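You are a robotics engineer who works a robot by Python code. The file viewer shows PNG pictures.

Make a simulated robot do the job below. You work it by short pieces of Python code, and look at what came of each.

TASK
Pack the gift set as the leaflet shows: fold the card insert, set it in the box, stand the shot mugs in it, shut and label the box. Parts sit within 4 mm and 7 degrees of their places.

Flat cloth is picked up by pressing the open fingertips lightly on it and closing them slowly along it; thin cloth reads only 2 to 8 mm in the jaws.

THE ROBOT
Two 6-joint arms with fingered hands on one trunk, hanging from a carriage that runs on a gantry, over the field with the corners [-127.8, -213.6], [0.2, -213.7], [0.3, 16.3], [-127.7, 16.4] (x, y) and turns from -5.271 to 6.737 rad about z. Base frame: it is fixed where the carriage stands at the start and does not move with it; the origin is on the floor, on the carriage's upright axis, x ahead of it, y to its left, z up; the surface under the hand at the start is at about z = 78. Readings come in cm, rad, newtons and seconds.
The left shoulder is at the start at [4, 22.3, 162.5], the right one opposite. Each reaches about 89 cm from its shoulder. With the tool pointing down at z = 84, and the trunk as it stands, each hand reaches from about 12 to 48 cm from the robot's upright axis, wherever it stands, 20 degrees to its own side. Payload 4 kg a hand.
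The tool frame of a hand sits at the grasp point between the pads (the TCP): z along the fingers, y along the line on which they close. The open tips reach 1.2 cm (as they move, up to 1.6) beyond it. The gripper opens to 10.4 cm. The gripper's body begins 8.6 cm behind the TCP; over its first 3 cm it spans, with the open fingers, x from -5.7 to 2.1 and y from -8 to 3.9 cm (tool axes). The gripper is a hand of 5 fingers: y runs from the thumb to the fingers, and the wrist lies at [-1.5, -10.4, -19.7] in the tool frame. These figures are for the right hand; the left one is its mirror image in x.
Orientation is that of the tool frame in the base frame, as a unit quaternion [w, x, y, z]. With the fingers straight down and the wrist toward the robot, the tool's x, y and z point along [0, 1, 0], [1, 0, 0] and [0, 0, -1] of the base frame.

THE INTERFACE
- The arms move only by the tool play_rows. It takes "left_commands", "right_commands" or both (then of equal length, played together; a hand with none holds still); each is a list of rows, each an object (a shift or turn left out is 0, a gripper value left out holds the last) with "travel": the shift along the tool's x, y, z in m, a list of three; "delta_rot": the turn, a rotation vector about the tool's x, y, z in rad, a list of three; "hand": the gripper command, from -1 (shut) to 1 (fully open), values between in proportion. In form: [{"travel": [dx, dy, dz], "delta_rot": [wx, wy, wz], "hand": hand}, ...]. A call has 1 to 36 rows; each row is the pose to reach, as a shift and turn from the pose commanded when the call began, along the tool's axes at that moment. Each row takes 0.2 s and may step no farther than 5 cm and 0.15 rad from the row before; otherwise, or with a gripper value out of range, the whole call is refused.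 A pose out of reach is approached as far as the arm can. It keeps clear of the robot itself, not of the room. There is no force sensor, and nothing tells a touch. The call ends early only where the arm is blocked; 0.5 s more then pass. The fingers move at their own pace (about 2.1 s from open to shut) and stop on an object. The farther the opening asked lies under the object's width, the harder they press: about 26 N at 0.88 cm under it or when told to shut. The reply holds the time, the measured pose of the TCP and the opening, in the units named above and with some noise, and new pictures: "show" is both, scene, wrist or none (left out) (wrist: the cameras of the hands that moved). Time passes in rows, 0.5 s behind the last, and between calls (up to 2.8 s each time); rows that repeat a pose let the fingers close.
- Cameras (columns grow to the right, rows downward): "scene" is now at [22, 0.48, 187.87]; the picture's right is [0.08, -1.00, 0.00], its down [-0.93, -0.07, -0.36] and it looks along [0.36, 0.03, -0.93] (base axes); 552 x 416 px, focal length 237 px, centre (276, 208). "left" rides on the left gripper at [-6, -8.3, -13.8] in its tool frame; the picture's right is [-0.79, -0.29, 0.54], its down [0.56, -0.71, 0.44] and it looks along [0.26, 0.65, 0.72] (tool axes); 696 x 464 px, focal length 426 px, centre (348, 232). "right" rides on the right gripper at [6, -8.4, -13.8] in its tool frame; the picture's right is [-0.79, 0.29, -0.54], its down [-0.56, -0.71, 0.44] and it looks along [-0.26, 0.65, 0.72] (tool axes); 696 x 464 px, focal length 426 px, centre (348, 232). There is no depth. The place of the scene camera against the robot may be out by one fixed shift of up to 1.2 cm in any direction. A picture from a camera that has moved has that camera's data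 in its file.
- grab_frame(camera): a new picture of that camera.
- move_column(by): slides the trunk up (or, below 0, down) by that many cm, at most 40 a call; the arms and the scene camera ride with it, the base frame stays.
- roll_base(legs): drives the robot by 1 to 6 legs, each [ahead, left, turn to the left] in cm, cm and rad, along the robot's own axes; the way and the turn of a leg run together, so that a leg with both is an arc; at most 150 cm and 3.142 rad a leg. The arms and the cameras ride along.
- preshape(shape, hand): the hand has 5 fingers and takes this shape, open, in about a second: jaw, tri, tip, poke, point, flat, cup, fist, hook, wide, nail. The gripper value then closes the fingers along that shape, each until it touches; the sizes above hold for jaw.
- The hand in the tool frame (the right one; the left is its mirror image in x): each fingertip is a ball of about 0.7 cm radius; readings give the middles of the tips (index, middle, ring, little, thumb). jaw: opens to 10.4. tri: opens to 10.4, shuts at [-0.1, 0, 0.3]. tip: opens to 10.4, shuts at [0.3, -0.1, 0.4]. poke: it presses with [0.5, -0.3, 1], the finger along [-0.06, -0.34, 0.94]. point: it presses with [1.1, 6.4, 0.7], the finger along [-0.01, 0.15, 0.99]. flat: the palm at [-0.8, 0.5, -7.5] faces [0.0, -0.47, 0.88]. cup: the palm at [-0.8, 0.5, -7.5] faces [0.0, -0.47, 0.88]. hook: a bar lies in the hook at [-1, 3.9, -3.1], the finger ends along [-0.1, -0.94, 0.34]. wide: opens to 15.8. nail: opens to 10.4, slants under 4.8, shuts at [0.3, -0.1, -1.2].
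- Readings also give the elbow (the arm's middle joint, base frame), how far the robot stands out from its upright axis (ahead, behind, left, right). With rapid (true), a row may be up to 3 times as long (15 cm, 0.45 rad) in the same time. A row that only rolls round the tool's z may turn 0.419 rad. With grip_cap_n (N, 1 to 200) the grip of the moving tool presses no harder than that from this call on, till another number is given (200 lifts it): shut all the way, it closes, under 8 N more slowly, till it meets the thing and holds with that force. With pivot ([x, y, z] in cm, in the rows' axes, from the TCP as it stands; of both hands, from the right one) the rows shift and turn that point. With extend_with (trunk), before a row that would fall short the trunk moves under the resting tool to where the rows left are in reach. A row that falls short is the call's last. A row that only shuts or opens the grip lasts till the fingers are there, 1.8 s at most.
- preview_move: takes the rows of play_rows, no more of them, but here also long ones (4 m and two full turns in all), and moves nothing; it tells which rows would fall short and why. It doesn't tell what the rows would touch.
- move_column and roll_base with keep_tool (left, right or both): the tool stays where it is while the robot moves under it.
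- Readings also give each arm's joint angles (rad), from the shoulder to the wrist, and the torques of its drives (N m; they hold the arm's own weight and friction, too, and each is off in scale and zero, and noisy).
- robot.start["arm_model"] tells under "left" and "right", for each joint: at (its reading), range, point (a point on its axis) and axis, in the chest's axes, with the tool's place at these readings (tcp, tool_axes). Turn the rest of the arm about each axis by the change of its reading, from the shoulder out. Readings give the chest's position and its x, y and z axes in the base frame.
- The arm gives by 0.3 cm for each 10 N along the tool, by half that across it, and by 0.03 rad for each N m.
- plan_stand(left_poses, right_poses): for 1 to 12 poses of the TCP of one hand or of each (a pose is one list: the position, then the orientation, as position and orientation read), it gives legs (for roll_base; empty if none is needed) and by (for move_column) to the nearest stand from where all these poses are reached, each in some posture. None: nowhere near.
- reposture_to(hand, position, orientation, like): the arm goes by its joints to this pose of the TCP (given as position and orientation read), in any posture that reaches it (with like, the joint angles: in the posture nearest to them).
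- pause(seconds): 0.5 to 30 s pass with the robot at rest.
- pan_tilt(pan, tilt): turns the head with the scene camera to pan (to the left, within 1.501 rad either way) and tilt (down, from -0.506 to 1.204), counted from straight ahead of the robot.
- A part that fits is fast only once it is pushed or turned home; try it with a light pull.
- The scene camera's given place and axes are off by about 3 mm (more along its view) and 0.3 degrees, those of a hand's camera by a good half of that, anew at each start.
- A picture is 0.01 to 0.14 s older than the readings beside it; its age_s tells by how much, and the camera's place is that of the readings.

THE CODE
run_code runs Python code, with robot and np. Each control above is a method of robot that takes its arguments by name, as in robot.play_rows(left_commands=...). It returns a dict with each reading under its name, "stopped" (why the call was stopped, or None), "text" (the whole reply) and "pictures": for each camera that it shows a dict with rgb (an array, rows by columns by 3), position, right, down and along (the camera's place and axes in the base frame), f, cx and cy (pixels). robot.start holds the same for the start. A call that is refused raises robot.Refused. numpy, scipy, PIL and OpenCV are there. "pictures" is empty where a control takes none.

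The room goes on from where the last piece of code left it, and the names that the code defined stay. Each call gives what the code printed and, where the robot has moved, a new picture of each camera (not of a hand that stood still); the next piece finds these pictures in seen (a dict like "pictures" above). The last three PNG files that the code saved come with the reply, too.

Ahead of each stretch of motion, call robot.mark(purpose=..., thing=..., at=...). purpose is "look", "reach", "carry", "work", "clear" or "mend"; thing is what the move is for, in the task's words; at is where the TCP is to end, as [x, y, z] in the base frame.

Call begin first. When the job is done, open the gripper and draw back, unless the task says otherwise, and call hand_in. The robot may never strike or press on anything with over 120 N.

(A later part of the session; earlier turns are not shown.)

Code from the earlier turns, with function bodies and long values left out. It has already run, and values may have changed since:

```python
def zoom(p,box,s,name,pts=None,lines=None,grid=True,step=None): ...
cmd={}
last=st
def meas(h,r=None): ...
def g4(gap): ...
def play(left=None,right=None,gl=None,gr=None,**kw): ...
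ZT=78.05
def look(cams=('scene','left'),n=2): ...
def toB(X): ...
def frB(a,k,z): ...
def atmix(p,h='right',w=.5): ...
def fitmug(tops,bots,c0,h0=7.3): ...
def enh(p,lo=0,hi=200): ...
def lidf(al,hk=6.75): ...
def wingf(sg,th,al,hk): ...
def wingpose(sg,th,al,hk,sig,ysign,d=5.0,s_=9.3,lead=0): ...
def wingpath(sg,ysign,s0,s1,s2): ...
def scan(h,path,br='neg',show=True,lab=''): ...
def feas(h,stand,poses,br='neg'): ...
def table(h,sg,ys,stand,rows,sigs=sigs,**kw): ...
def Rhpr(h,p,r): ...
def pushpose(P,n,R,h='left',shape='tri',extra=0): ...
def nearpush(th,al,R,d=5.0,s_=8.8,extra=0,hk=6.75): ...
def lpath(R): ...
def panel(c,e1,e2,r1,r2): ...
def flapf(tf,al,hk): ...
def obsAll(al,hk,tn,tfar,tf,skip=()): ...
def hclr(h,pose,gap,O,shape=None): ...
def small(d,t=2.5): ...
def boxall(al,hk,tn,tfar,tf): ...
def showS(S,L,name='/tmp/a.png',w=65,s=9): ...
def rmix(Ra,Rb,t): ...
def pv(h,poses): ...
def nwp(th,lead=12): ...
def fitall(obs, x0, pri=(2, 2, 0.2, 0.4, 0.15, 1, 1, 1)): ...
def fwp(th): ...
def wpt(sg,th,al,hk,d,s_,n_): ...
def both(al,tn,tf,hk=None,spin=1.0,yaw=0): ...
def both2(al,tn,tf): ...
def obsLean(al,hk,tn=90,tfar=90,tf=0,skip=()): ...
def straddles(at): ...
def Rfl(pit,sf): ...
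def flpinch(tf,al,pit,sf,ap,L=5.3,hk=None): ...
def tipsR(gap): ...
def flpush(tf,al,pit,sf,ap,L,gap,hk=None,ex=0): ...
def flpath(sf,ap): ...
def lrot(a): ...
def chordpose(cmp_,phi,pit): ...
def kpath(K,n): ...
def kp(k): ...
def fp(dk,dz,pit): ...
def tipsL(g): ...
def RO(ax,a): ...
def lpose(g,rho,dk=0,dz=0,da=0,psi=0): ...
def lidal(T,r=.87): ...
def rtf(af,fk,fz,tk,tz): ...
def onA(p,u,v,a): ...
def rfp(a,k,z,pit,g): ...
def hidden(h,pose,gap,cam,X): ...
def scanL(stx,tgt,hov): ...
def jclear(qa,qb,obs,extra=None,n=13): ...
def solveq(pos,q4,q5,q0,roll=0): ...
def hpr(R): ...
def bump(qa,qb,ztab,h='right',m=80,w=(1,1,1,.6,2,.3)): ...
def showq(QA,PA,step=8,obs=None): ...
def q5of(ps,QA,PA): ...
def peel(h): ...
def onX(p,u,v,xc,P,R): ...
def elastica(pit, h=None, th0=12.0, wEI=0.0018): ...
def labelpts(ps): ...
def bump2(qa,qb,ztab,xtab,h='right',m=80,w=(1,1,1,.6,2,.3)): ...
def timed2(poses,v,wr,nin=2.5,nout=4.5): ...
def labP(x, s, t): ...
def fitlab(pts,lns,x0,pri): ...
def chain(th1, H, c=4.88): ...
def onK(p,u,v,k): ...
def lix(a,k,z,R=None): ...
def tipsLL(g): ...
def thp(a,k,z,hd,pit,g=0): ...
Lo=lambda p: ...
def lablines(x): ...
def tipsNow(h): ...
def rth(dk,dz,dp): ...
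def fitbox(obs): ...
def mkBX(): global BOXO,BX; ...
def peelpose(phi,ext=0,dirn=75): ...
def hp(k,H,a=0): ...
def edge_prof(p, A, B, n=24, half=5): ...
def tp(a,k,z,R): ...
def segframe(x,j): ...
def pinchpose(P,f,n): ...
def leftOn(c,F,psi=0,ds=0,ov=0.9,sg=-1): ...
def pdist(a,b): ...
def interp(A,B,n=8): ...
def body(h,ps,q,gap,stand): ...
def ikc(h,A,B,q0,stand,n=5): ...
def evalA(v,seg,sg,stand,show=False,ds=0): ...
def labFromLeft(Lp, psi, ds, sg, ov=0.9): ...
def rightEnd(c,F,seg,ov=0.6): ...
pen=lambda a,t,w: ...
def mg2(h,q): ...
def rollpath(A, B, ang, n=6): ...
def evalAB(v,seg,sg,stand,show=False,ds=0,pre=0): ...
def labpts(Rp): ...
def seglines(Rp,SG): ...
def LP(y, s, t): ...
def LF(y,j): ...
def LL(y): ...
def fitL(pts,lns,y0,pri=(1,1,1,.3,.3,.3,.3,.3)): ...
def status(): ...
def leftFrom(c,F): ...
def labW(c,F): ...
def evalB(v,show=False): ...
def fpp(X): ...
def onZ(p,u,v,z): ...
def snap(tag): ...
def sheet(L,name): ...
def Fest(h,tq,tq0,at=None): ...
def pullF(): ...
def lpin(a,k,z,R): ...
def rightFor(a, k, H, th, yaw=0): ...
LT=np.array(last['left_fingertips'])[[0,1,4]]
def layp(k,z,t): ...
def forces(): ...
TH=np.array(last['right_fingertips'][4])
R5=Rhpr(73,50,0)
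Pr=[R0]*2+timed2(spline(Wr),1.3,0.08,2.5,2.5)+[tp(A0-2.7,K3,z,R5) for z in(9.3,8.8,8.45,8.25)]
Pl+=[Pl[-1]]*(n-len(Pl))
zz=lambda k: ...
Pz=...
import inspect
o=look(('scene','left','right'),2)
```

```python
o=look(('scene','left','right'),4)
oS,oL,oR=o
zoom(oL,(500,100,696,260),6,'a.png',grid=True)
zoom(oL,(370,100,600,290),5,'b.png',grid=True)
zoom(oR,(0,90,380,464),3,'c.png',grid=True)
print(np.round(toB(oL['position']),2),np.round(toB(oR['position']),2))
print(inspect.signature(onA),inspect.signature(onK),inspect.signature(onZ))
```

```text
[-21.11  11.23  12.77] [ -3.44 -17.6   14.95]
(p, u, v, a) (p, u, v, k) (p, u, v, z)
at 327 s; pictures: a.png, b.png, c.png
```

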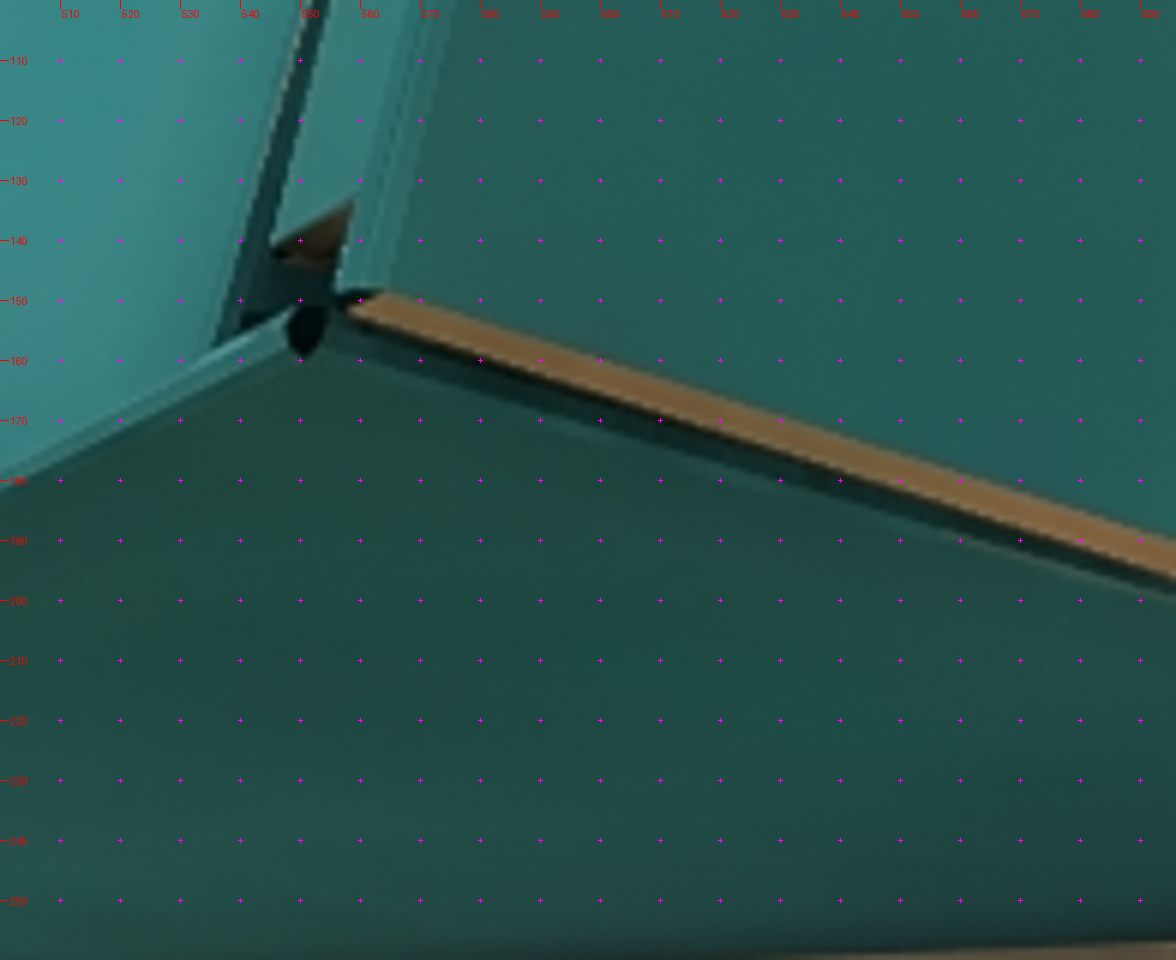

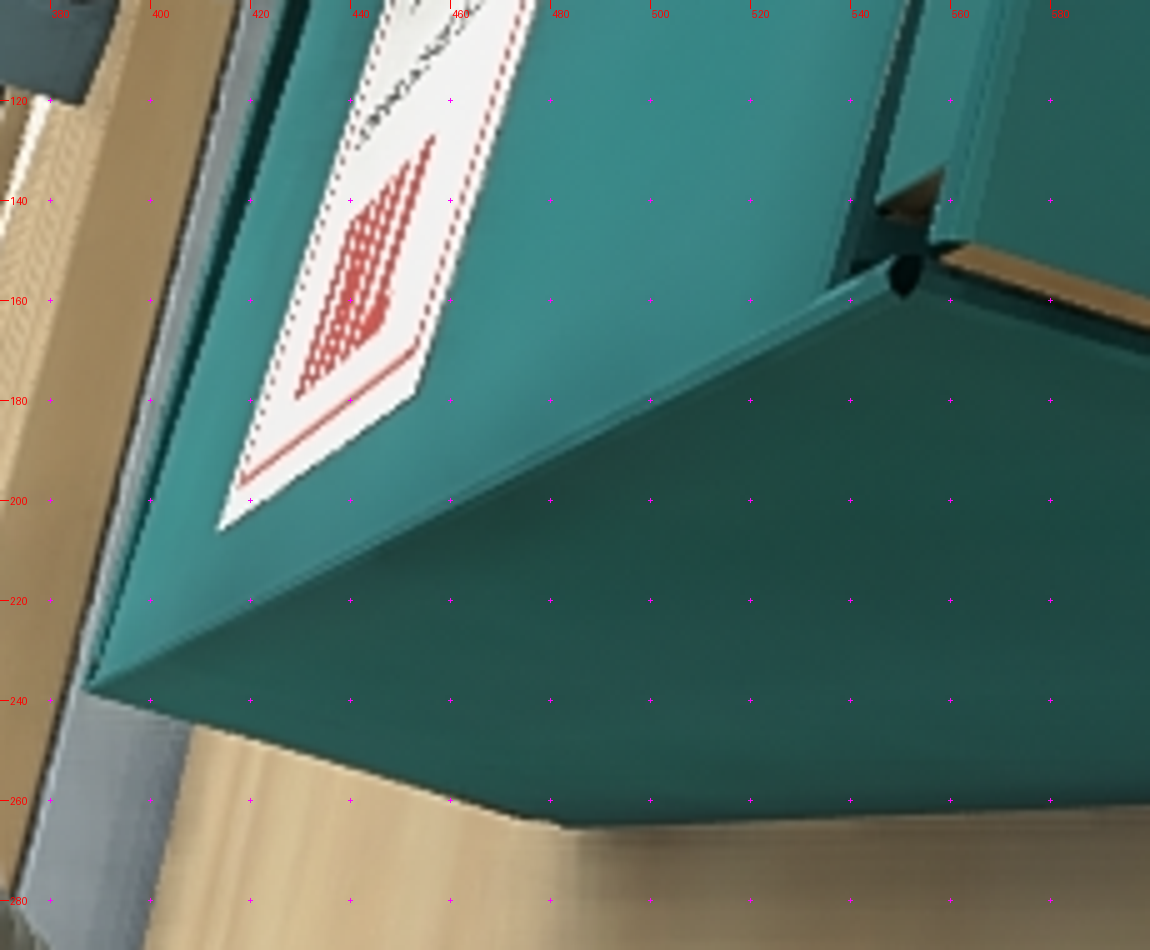

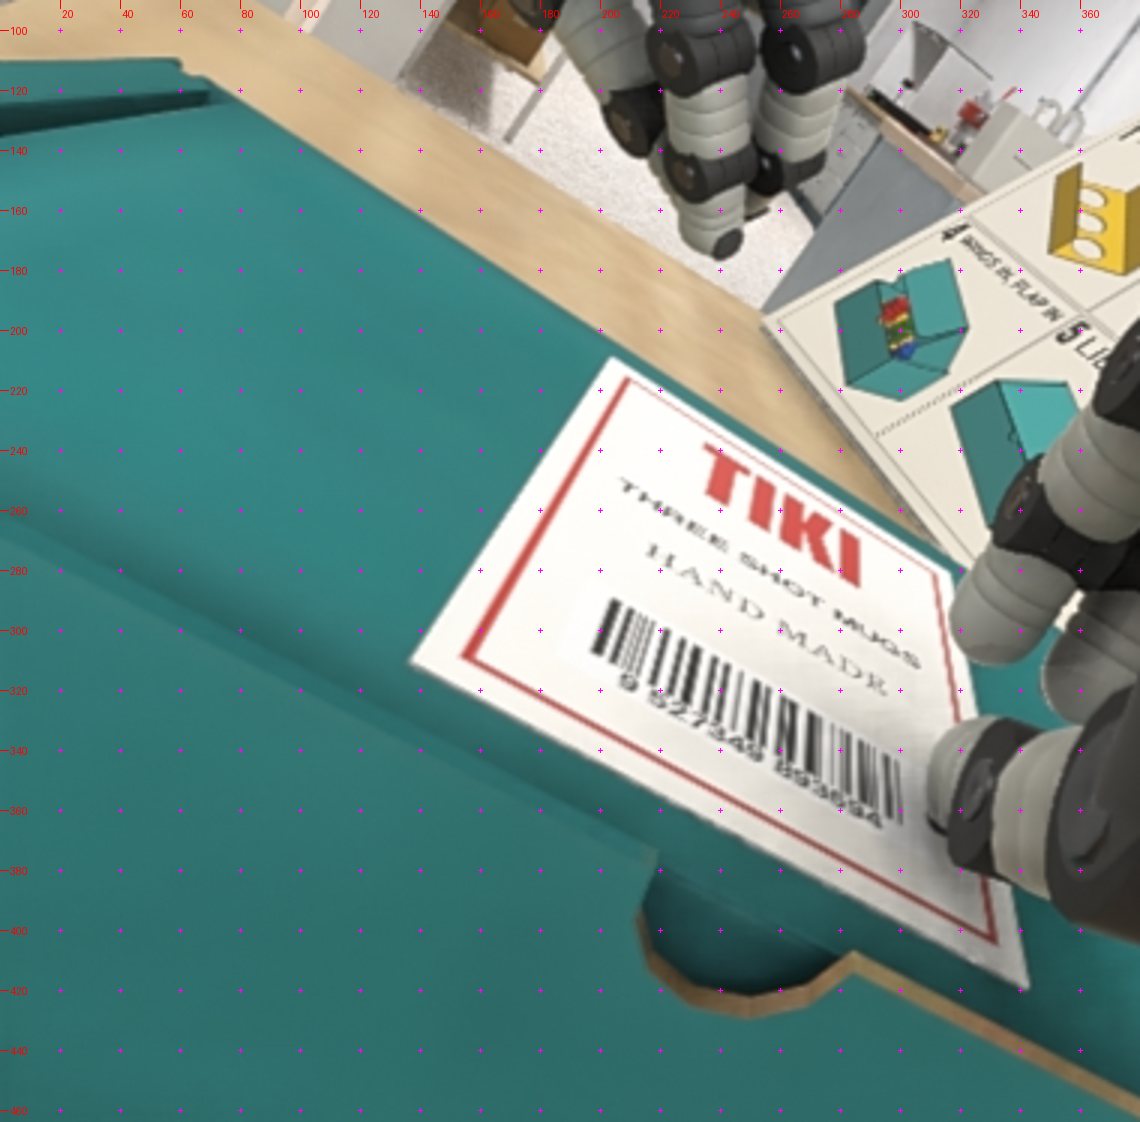

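```python
for nm,pts in dict(side_out=[(564,148.5),(630,169),(696,189.5)],side_in=[(558,151),(630,174),(696,196)],back_out=[(553,158.5),(630,181),(696,199.5)]).items():
    for a in (-12.0,-11.8):
        print(nm,a,[np.round(onA(oL,u,v,a),2).tolist() for u,v in pts])
print('far back edge')
for u,v in [(387,238),(483,265.5)]:
    print(np.round(onA(oL,u,v,12.6),2))
print('bottom edge',[np.round(onZ(oL,u,v,0),2).tolist() for u,v in [(483,265.5),(600,261),(696,257)]])
print('hinge', [np.round(onZ(oL,u,v,8.2),2).tolist() for u,v in [(388,238),(460,202),(547,156)]])
# label corners
for nm,p,pts in (('L',oL,[(413.5,206.3),(453,178.7)]),('R',oR,[(203.5,208.5),(136.3,310.3),(343,419.5),(317,281)])):
    for z in (8.2,8.35):
        print(nm,z,[np.round(onZ(p,u,v,z),2).tolist() for u,v in pts])
print('notch',[np.round(onK(oR,u,v,-6.8),2).tolist() for u,v in [(219,375),(284,408)]])
zoom(oS,(185,165,265,255),11,'a.png',grid=True)
```

```text
side_out -12.0 [[-12.0, 6.97, 8.25], [-12.0, 6.96, 6.64], [-12.0, 6.95, 5.01]]
side_out -11.8 [[-11.8, 6.87, 8.16], [-11.8, 6.86, 6.51], [-11.8, 6.85, 4.84]]
side_in -12.0 [[-12.0, 7.07, 8.38], [-12.0, 7.07, 6.62], [-12.0, 7.1, 4.98]]
side_in -11.8 [[-11.8, 6.98, 8.28], [-11.8, 6.98, 6.48], [-11.8, 7.0, 4.81]]
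back_out -12.0 [[-12.0, 7.27, 8.45], [-12.0, 7.23, 6.58], [-12.0, 7.18, 4.96]]
back_out -11.8 [[-11.8, 7.19, 8.35], [-11.8, 7.14, 6.45], [-11.8, 7.09, 4.79]]
far back edge
[12.6   7.09  8.34]
[12.6   6.96  0.22]
bottom edge [[13.2, 6.89, 0.0], [-1.48, 6.89, 0.0], [-6.72, 6.87, 0.0]]
hinge [[13.03, 7.02, 8.2], [-4.67, 6.98, 8.2], [-11.14, 6.88, 8.2]]
L 8.2 [[5.49, 5.52, 8.2], [-2.56, 5.5, 8.2]]
L 8.35 [[4.62, 5.7, 8.35], [-3.17, 5.69, 8.35]]
R 8.2 [[-3.36, 6.1, 8.2], [-3.31, -6.11, 8.2], [3.99, -6.08, 8.2], [4.39, 6.13, 8.2]]
R 8.35 [[-3.36, 5.58, 8.35], [-3.31, -6.36, 8.35], [3.82, -6.34, 8.35], [4.21, 5.61, 8.35]]
notch [[-0.49, -6.8, 8.05], [1.72, -6.8, 8.06]]
at 327 s; pictures: a.png
```

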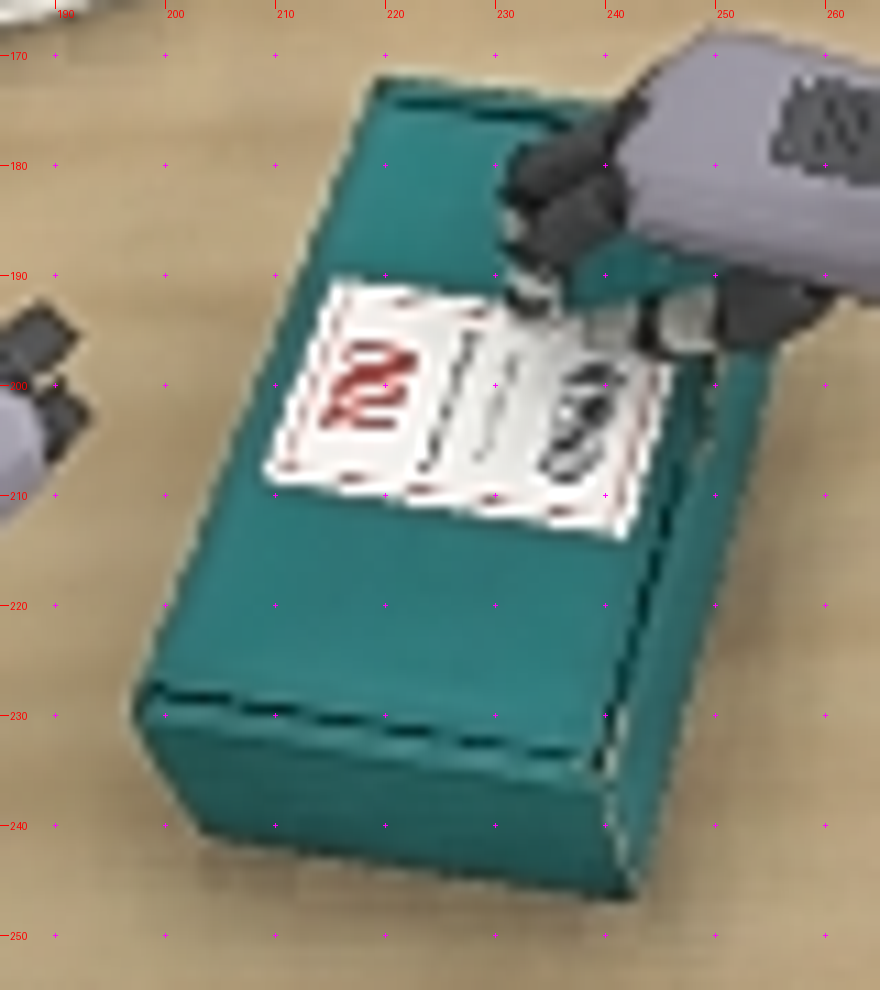

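```python
from scipy.spatial.transform import Rotation as Rot, Slerp
def bez(P,t):
    P=[np.array(p,float) for p in P]
    while len(P)>1:P=[(1-t)*a+t*b for a,b in zip(P[:-1],P[1:])]
    return P[0]
def rl(Ra,Rb,t):return Slerp([0,1],Rot.from_matrix([Ra,Rb]))(t).as_matrix()
pr0,Rr0=cmd['right'];pl0,Rl0=cmd['left']
b0=toB(pr0);l0=toB(pl0);print(b0,l0,hpr(Rr0),hpr(Rl0))
Re=Rhpr(70,66,0)
N=14
Cr=[];Cl=[]
for i in range(1,N+1):
    u=i/N;s=u*u*(3-2*u)
    q=bez([b0,b0+[0,0,7],[b0[0]-0.5,-9,20],[1.0,-17,22]],s)
    w=np.clip((s-0.1)/0.9,0,1)
    Cr.append((frB(*q),rl(Rr0,Re,w)))
    ql=bez([l0,l0+[-0.5,4,3],[-7,22,20]],s)
    Cl.append((frB(*ql),Rl0))
for p,q in zip(Cr,Cl):print(np.round(toB(p[0]),2),np.round(toB(q[0]),2))
print(pv('right',Cr));print(pv('left',Cl))
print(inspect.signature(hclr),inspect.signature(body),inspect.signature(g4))
print(last['left_opening'] if 'left_opening' in last else [k for k in last.keys()])
```

```text
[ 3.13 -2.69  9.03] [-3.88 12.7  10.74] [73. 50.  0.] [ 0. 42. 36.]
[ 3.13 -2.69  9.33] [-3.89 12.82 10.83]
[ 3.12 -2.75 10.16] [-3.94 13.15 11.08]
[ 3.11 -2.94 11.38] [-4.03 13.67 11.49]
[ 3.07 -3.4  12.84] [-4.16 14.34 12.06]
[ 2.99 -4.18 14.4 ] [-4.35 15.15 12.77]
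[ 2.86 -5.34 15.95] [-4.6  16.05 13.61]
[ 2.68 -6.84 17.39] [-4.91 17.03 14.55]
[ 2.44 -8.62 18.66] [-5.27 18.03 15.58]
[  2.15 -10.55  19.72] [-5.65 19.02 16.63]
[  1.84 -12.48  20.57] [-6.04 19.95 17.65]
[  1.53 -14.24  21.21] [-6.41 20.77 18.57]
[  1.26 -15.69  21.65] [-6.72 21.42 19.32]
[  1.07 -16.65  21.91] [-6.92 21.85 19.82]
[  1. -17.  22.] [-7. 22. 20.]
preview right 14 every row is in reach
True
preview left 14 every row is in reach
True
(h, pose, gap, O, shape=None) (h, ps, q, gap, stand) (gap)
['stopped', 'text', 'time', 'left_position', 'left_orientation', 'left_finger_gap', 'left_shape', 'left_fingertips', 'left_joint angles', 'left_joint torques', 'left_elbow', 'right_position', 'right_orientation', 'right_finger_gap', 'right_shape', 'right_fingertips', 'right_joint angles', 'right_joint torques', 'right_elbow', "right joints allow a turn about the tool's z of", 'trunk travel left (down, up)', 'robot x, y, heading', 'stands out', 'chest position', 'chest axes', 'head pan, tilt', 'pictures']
at 330 s; pictures: scene
```

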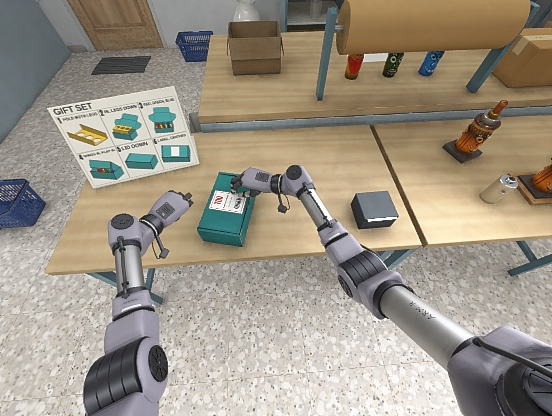

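```python
gr=[None]*4+[1.0]*10
gl=[None]*2+[1.0]*12
ok=True
for i in range(N):
    g_r=min(10.4,0.8+max(0,i-3)*1.1); g_l=min(10.4,max(0,i-1)*1.1)
    tr=toB(Cr[i][0]+Cr[i][1]@np.array([0,-0.8-g_r/2,0.2]))
    tl=toB(Cl[i][0]+Cl[i][1]@np.array([0,-0.8-g_l/2,0.2])); il=toB(Cl[i][0]+Cl[i][1]@np.array([-1,0.7+g_l/2,0.3]))
    print(i,np.round(tr,1),np.round(tl,1),np.round(il,1))
    if i>2 and tr[2]<10.5: ok=False
    if min(tl[1],il[1])<9.5 and min(tl[2],il[2])<11: ok=False
print(ok)
if ok:
    robot.mark(purpose='clear',thing='label',at=[float(x) for x in Cr[-1][0]])
    r=play(left=Cl,right=Cr,gl=gl,gr=gr)
    print(last['stopped'],last['left_finger_gap'],last['right_finger_gap']);status()
```

```text
0 [ 3.1 -3.5  8.4] [-4.2 13.4 10.3] [-3.6 11.7 10.4]
1 [ 3.1 -3.5  9.2] [-4.3 13.7 10.6] [-3.7 12.  10.6]
2 [ 3.1 -3.7 10.5] [-4.7 14.6 10.7] [-3.4 12.2 11.3]
3 [ 3.  -4.2 11.9] [-5.1 15.6 11.1] [-3.2 12.5 12.1]
4 [ 2.9 -5.5 13.2] [-5.7 16.8 11.5] [-3.1 12.9 13.1]
5 [ 2.7 -7.1 14.5] [-6.2 18.1 12.1] [-3.  13.5 14.1]
6 [ 2.5 -9.1 15.7] [-6.9 19.4 12.8] [-3.  14.1 15.3]
7 [  2.2 -11.4  16.7] [-7.5 20.8 13.6] [-3.  14.7 16.6]
8 [  1.9 -13.9  17.6] [-8.3 22.1 14.4] [-3.1 15.3 17.9]
9 [  1.5 -16.4  18.3] [-9.  23.4 15.1] [-3.2 15.9 19.2]
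10 [  1.1 -18.7  18.8] [-9.7 24.6 15.8] [-3.2 16.3 20.4]
11 [  0.8 -20.7  19.1] [-10.1  25.4  16.4] [-3.4 16.8 21.2]
12 [  0.5 -22.   19.3] [-10.3  25.9  16.9] [-3.6 17.3 21.7]
13 [  0.4 -22.4  19.4] [-10.4  26.   17.1] [-3.7 17.4 21.9]
True
None 9.63 10.25
R dev [-0.05 -0.23  0.11] L dev [ 0.06  0.04 -0.03] thumb [-0.03, -5.86, 0.19] Ltips [[-1.13, 5.75, 0.32], [0.99, 5.9, 0.44], [-0.02, -5.97, 0.1]]
  tq L [22.01, -1.03, 0.29, 8.06, 0.56, 0.3, 0.02] R [14.84, 8.92, -0.77, 4.99, 0.03, 0.82, 0.18]
at 335 s; pictures: scene, right, left
```

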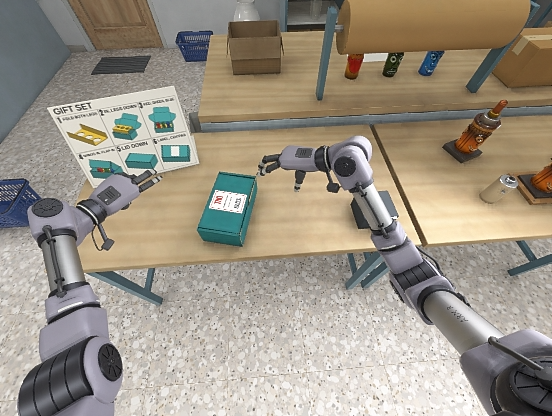

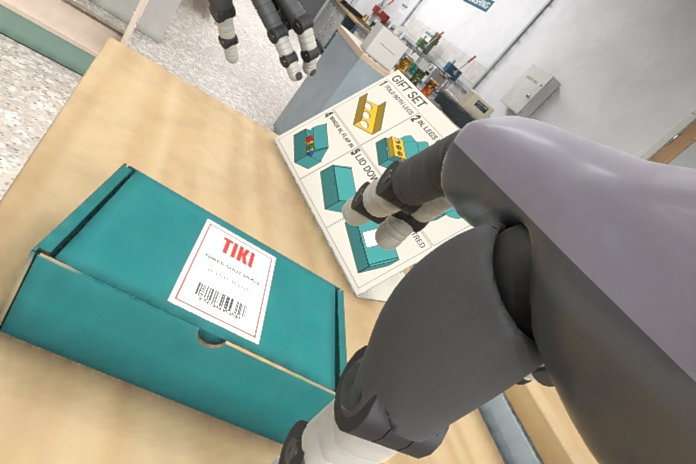

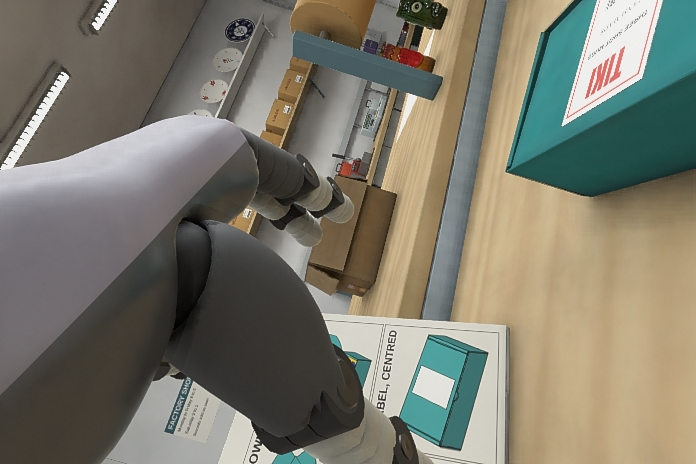

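```python
oS,oL,oR=look(('scene','left','right'),5)
zoom(oR,(0,150,370,460),3.2,'a.png',grid=True)
zoom(oL,(495,0,696,210),5,'b.png',grid=True)
zoom(oS,(185,165,265,255),11,'c.png',grid=True)
print(np.round(toB(oL['position']),2),np.round(toB(oR['position']),2))
```

```text
[-24.14  20.55  22.01] [ -6.38 -29.71  31.33]
at 345 s; pictures: a.png, b.png, c.png
```

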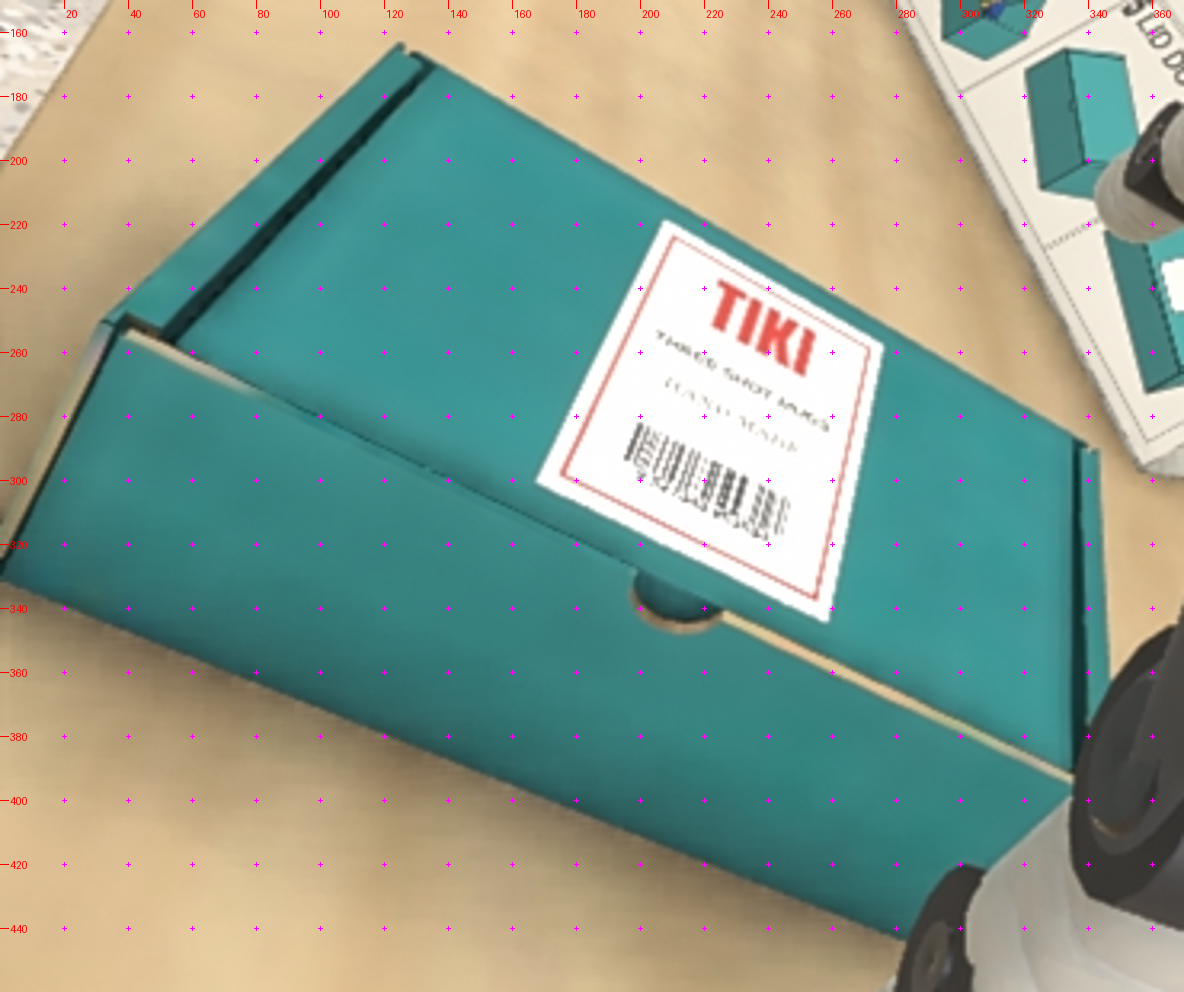

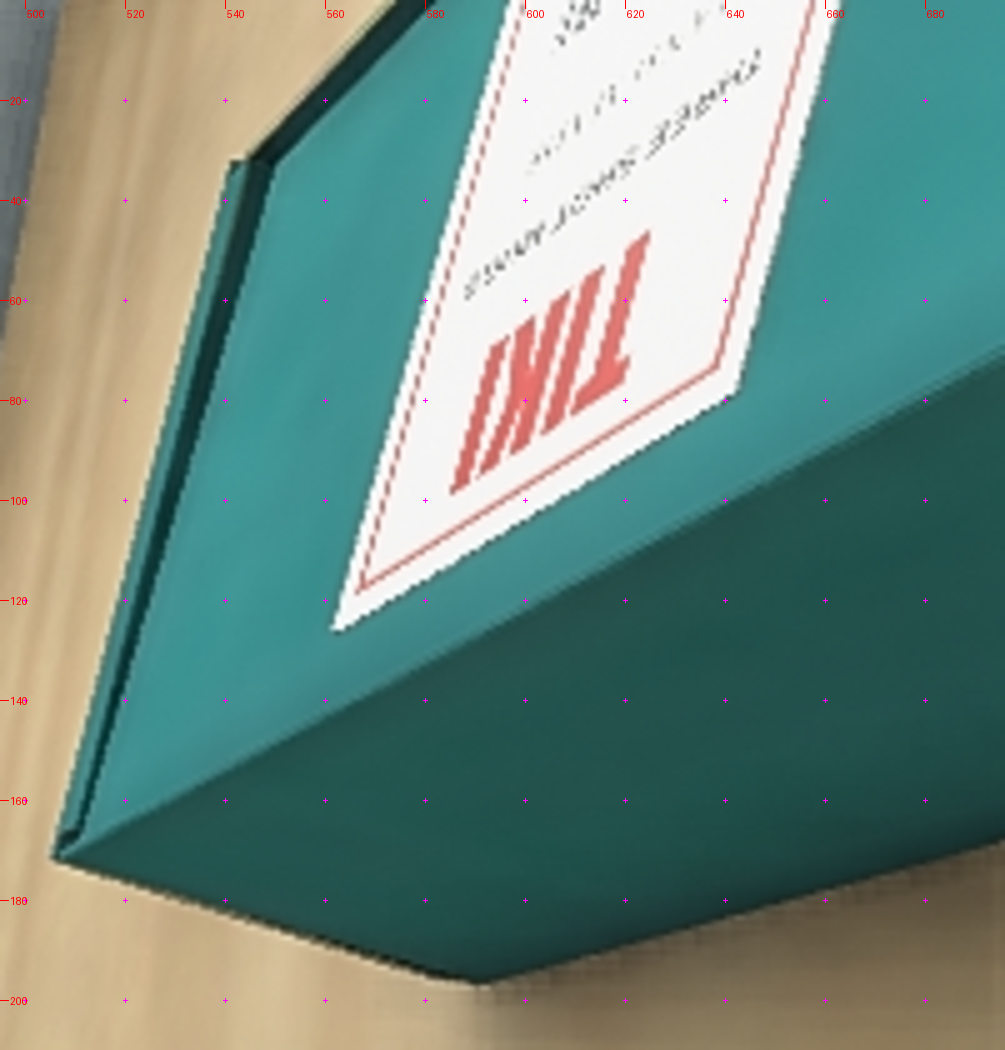

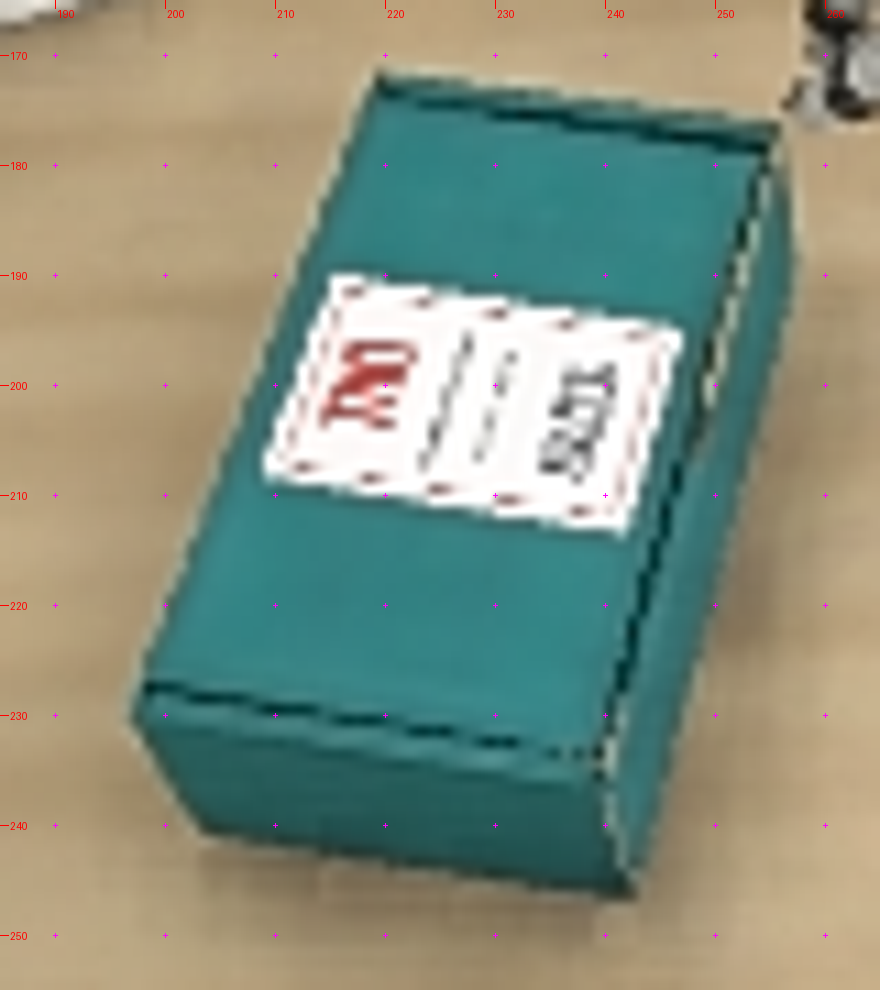

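```python
def tri(obs):
    A=np.zeros((3,3));b=np.zeros(3)
    for p,(u,v) in obs:
        d=np.array(p['along'])+(u-p['cx'])/p['f']*np.array(p['right'])+(v-p['cy'])/p['f']*np.array(p['down']);d/=np.linalg.norm(d)
        M=np.eye(3)-np.outer(d,d);A+=M;b+=M@np.array(p['position'])
    return np.round(toB(np.linalg.solve(A,b)),2)
R_=dict(fl=(207.5,218.5),fr=(276,257.8),nr=(258.8,344.3),nl=(167.3,300.3))
L_=dict(fl=(642.6,78.3),fr=(561,126.4))
S_=dict(fl=(208.7,208.6),fr=(215.2,189.7),nr=(247.1,194.8),nl=(241.8,213.9))
for k in R_:
    print(k,'R+S',tri([(oR,R_[k]),(oS,S_[k])]), ('R+L',tri([(oR,R_[k]),(oL,L_[k])])) if k in L_ else '')
zl=dict(fl=8.33,fr=8.33,nr=8.18,nl=8.18)
for nm,p,D in (('R',oR,R_),('L',oL,L_),('S',oS,S_)):
    print(nm,{k:np.round(onZ(p,*D[k],zl[k]),2)[:2].tolist() for k in D})
print('R box corners',[np.round(onZ(oR,u,v,8.3),2)[:2].tolist() for u,v in [(125,163.5),(343.3,290.5),(31.5,250)]])
print('R hinge edge',[np.round(onZ(oR,u,v,8.3),2)[:2].tolist() for u,v in [(130,166),(220,218.5),(339,288.5)]])
print('R front wall top',[np.round(onZ(oR,u,v,8.15),2)[:2].tolist() for u,v in [(40,252.5),(198.5,327.5),(226,341),(335,392)]])
print('L hinge',[np.round(onZ(oL,u,v,8.28),2)[:2].tolist() for u,v in [(507,171),(600,121),(695,70)]])
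print('S corners',[np.round(onZ(oS,u,v,8.3),2)[:2].tolist() for u,v in [(196.8,230.3),(219.2,171.4),(256,176.3),(240.3,236.8)]])
c=frB(0.35,0.05,0);print(c,np.hypot(c[0]-66.36,c[1]-35.10))
zoom(oS,(330,170,430,250),8,'a.png',grid=False,pts=[np.array([63.3,-15.1,ZT])])
zoom(oS,(40,70,220,200),6,'b.png',grid=False)
```

```text
fl R+S [-3.56  5.94  8.19] ('R+L', array([-3.44,  5.8 ,  8.42]))
fr R+S [4.27 6.09 8.25] ('R+L', array([4.18, 5.81, 8.47]))
nr R+S [ 4.24 -5.5   7.98] 
nl R+S [-3.49 -5.48  7.79] 
R {'fl': [-3.48, 5.85], 'fr': [4.18, 5.92], 'nr': [4.16, -5.71], 'nl': [-3.46, -5.78]}
L {'fl': [-3.19, 5.68], 'fr': [4.61, 5.62]}
S {'fl': [-3.75, 5.81], 'fr': [4.27, 6.08], 'nr': [4.1, -5.56], 'nl': [-3.82, -5.64]}
R box corners [[-11.98, 6.89], [12.87, 7.09], [-12.03, -7.12]]
R hinge edge [[-11.54, 6.96], [-2.42, 7.01], [12.27, 7.0]]
R front wall top [[-11.62, -6.86], [-0.69, -6.8], [1.55, -6.83], [11.61, -6.72]]
L hinge [[12.84, 6.98], [-0.05, 6.96], [-6.64, 6.95]]
S corners [[-12.23, 6.95], [12.79, 7.22], [12.77, -6.87], [-12.12, -7.26]]
[68.44 35.81 78.05] 2.200972362588631
at 345 s; pictures: a.png, b.png
```

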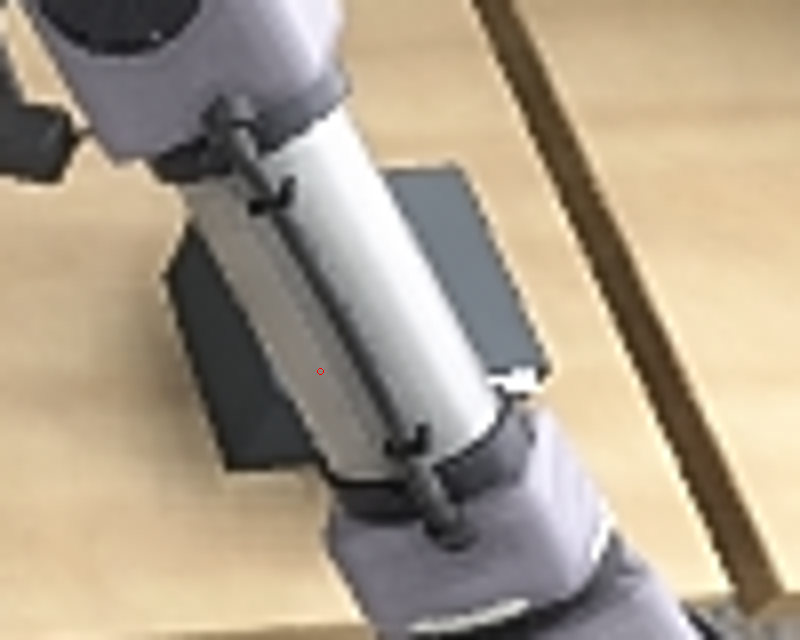

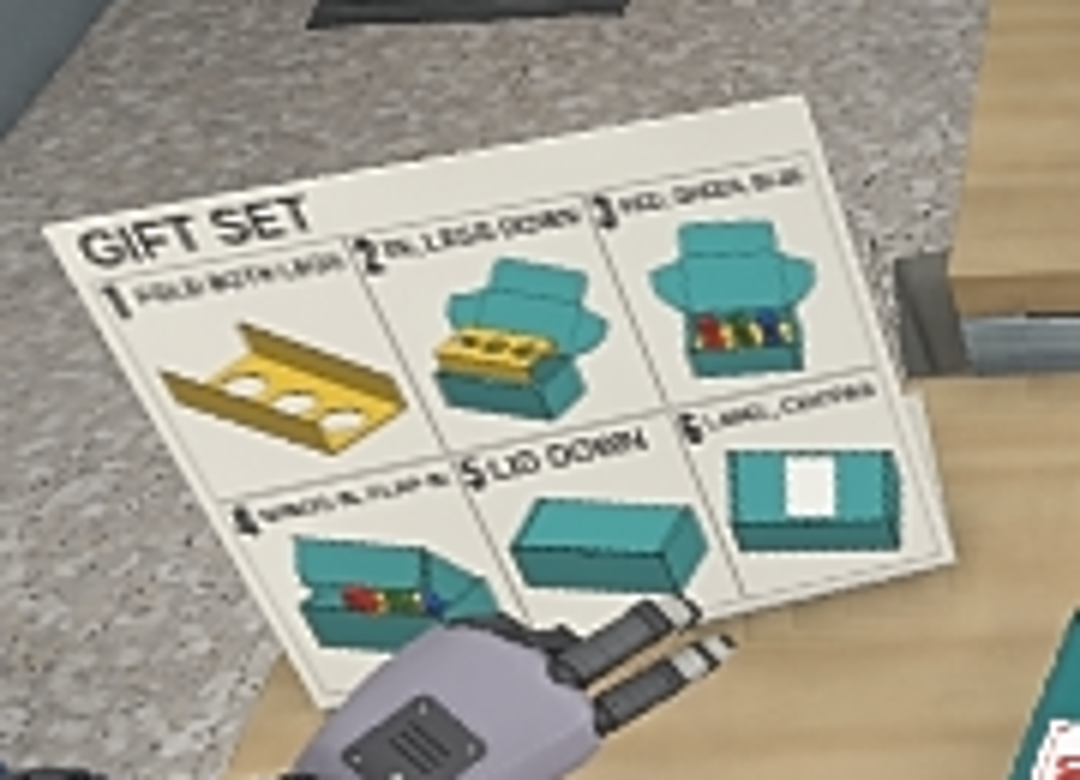

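Request:
hand_in()

```text
Handed in.
```

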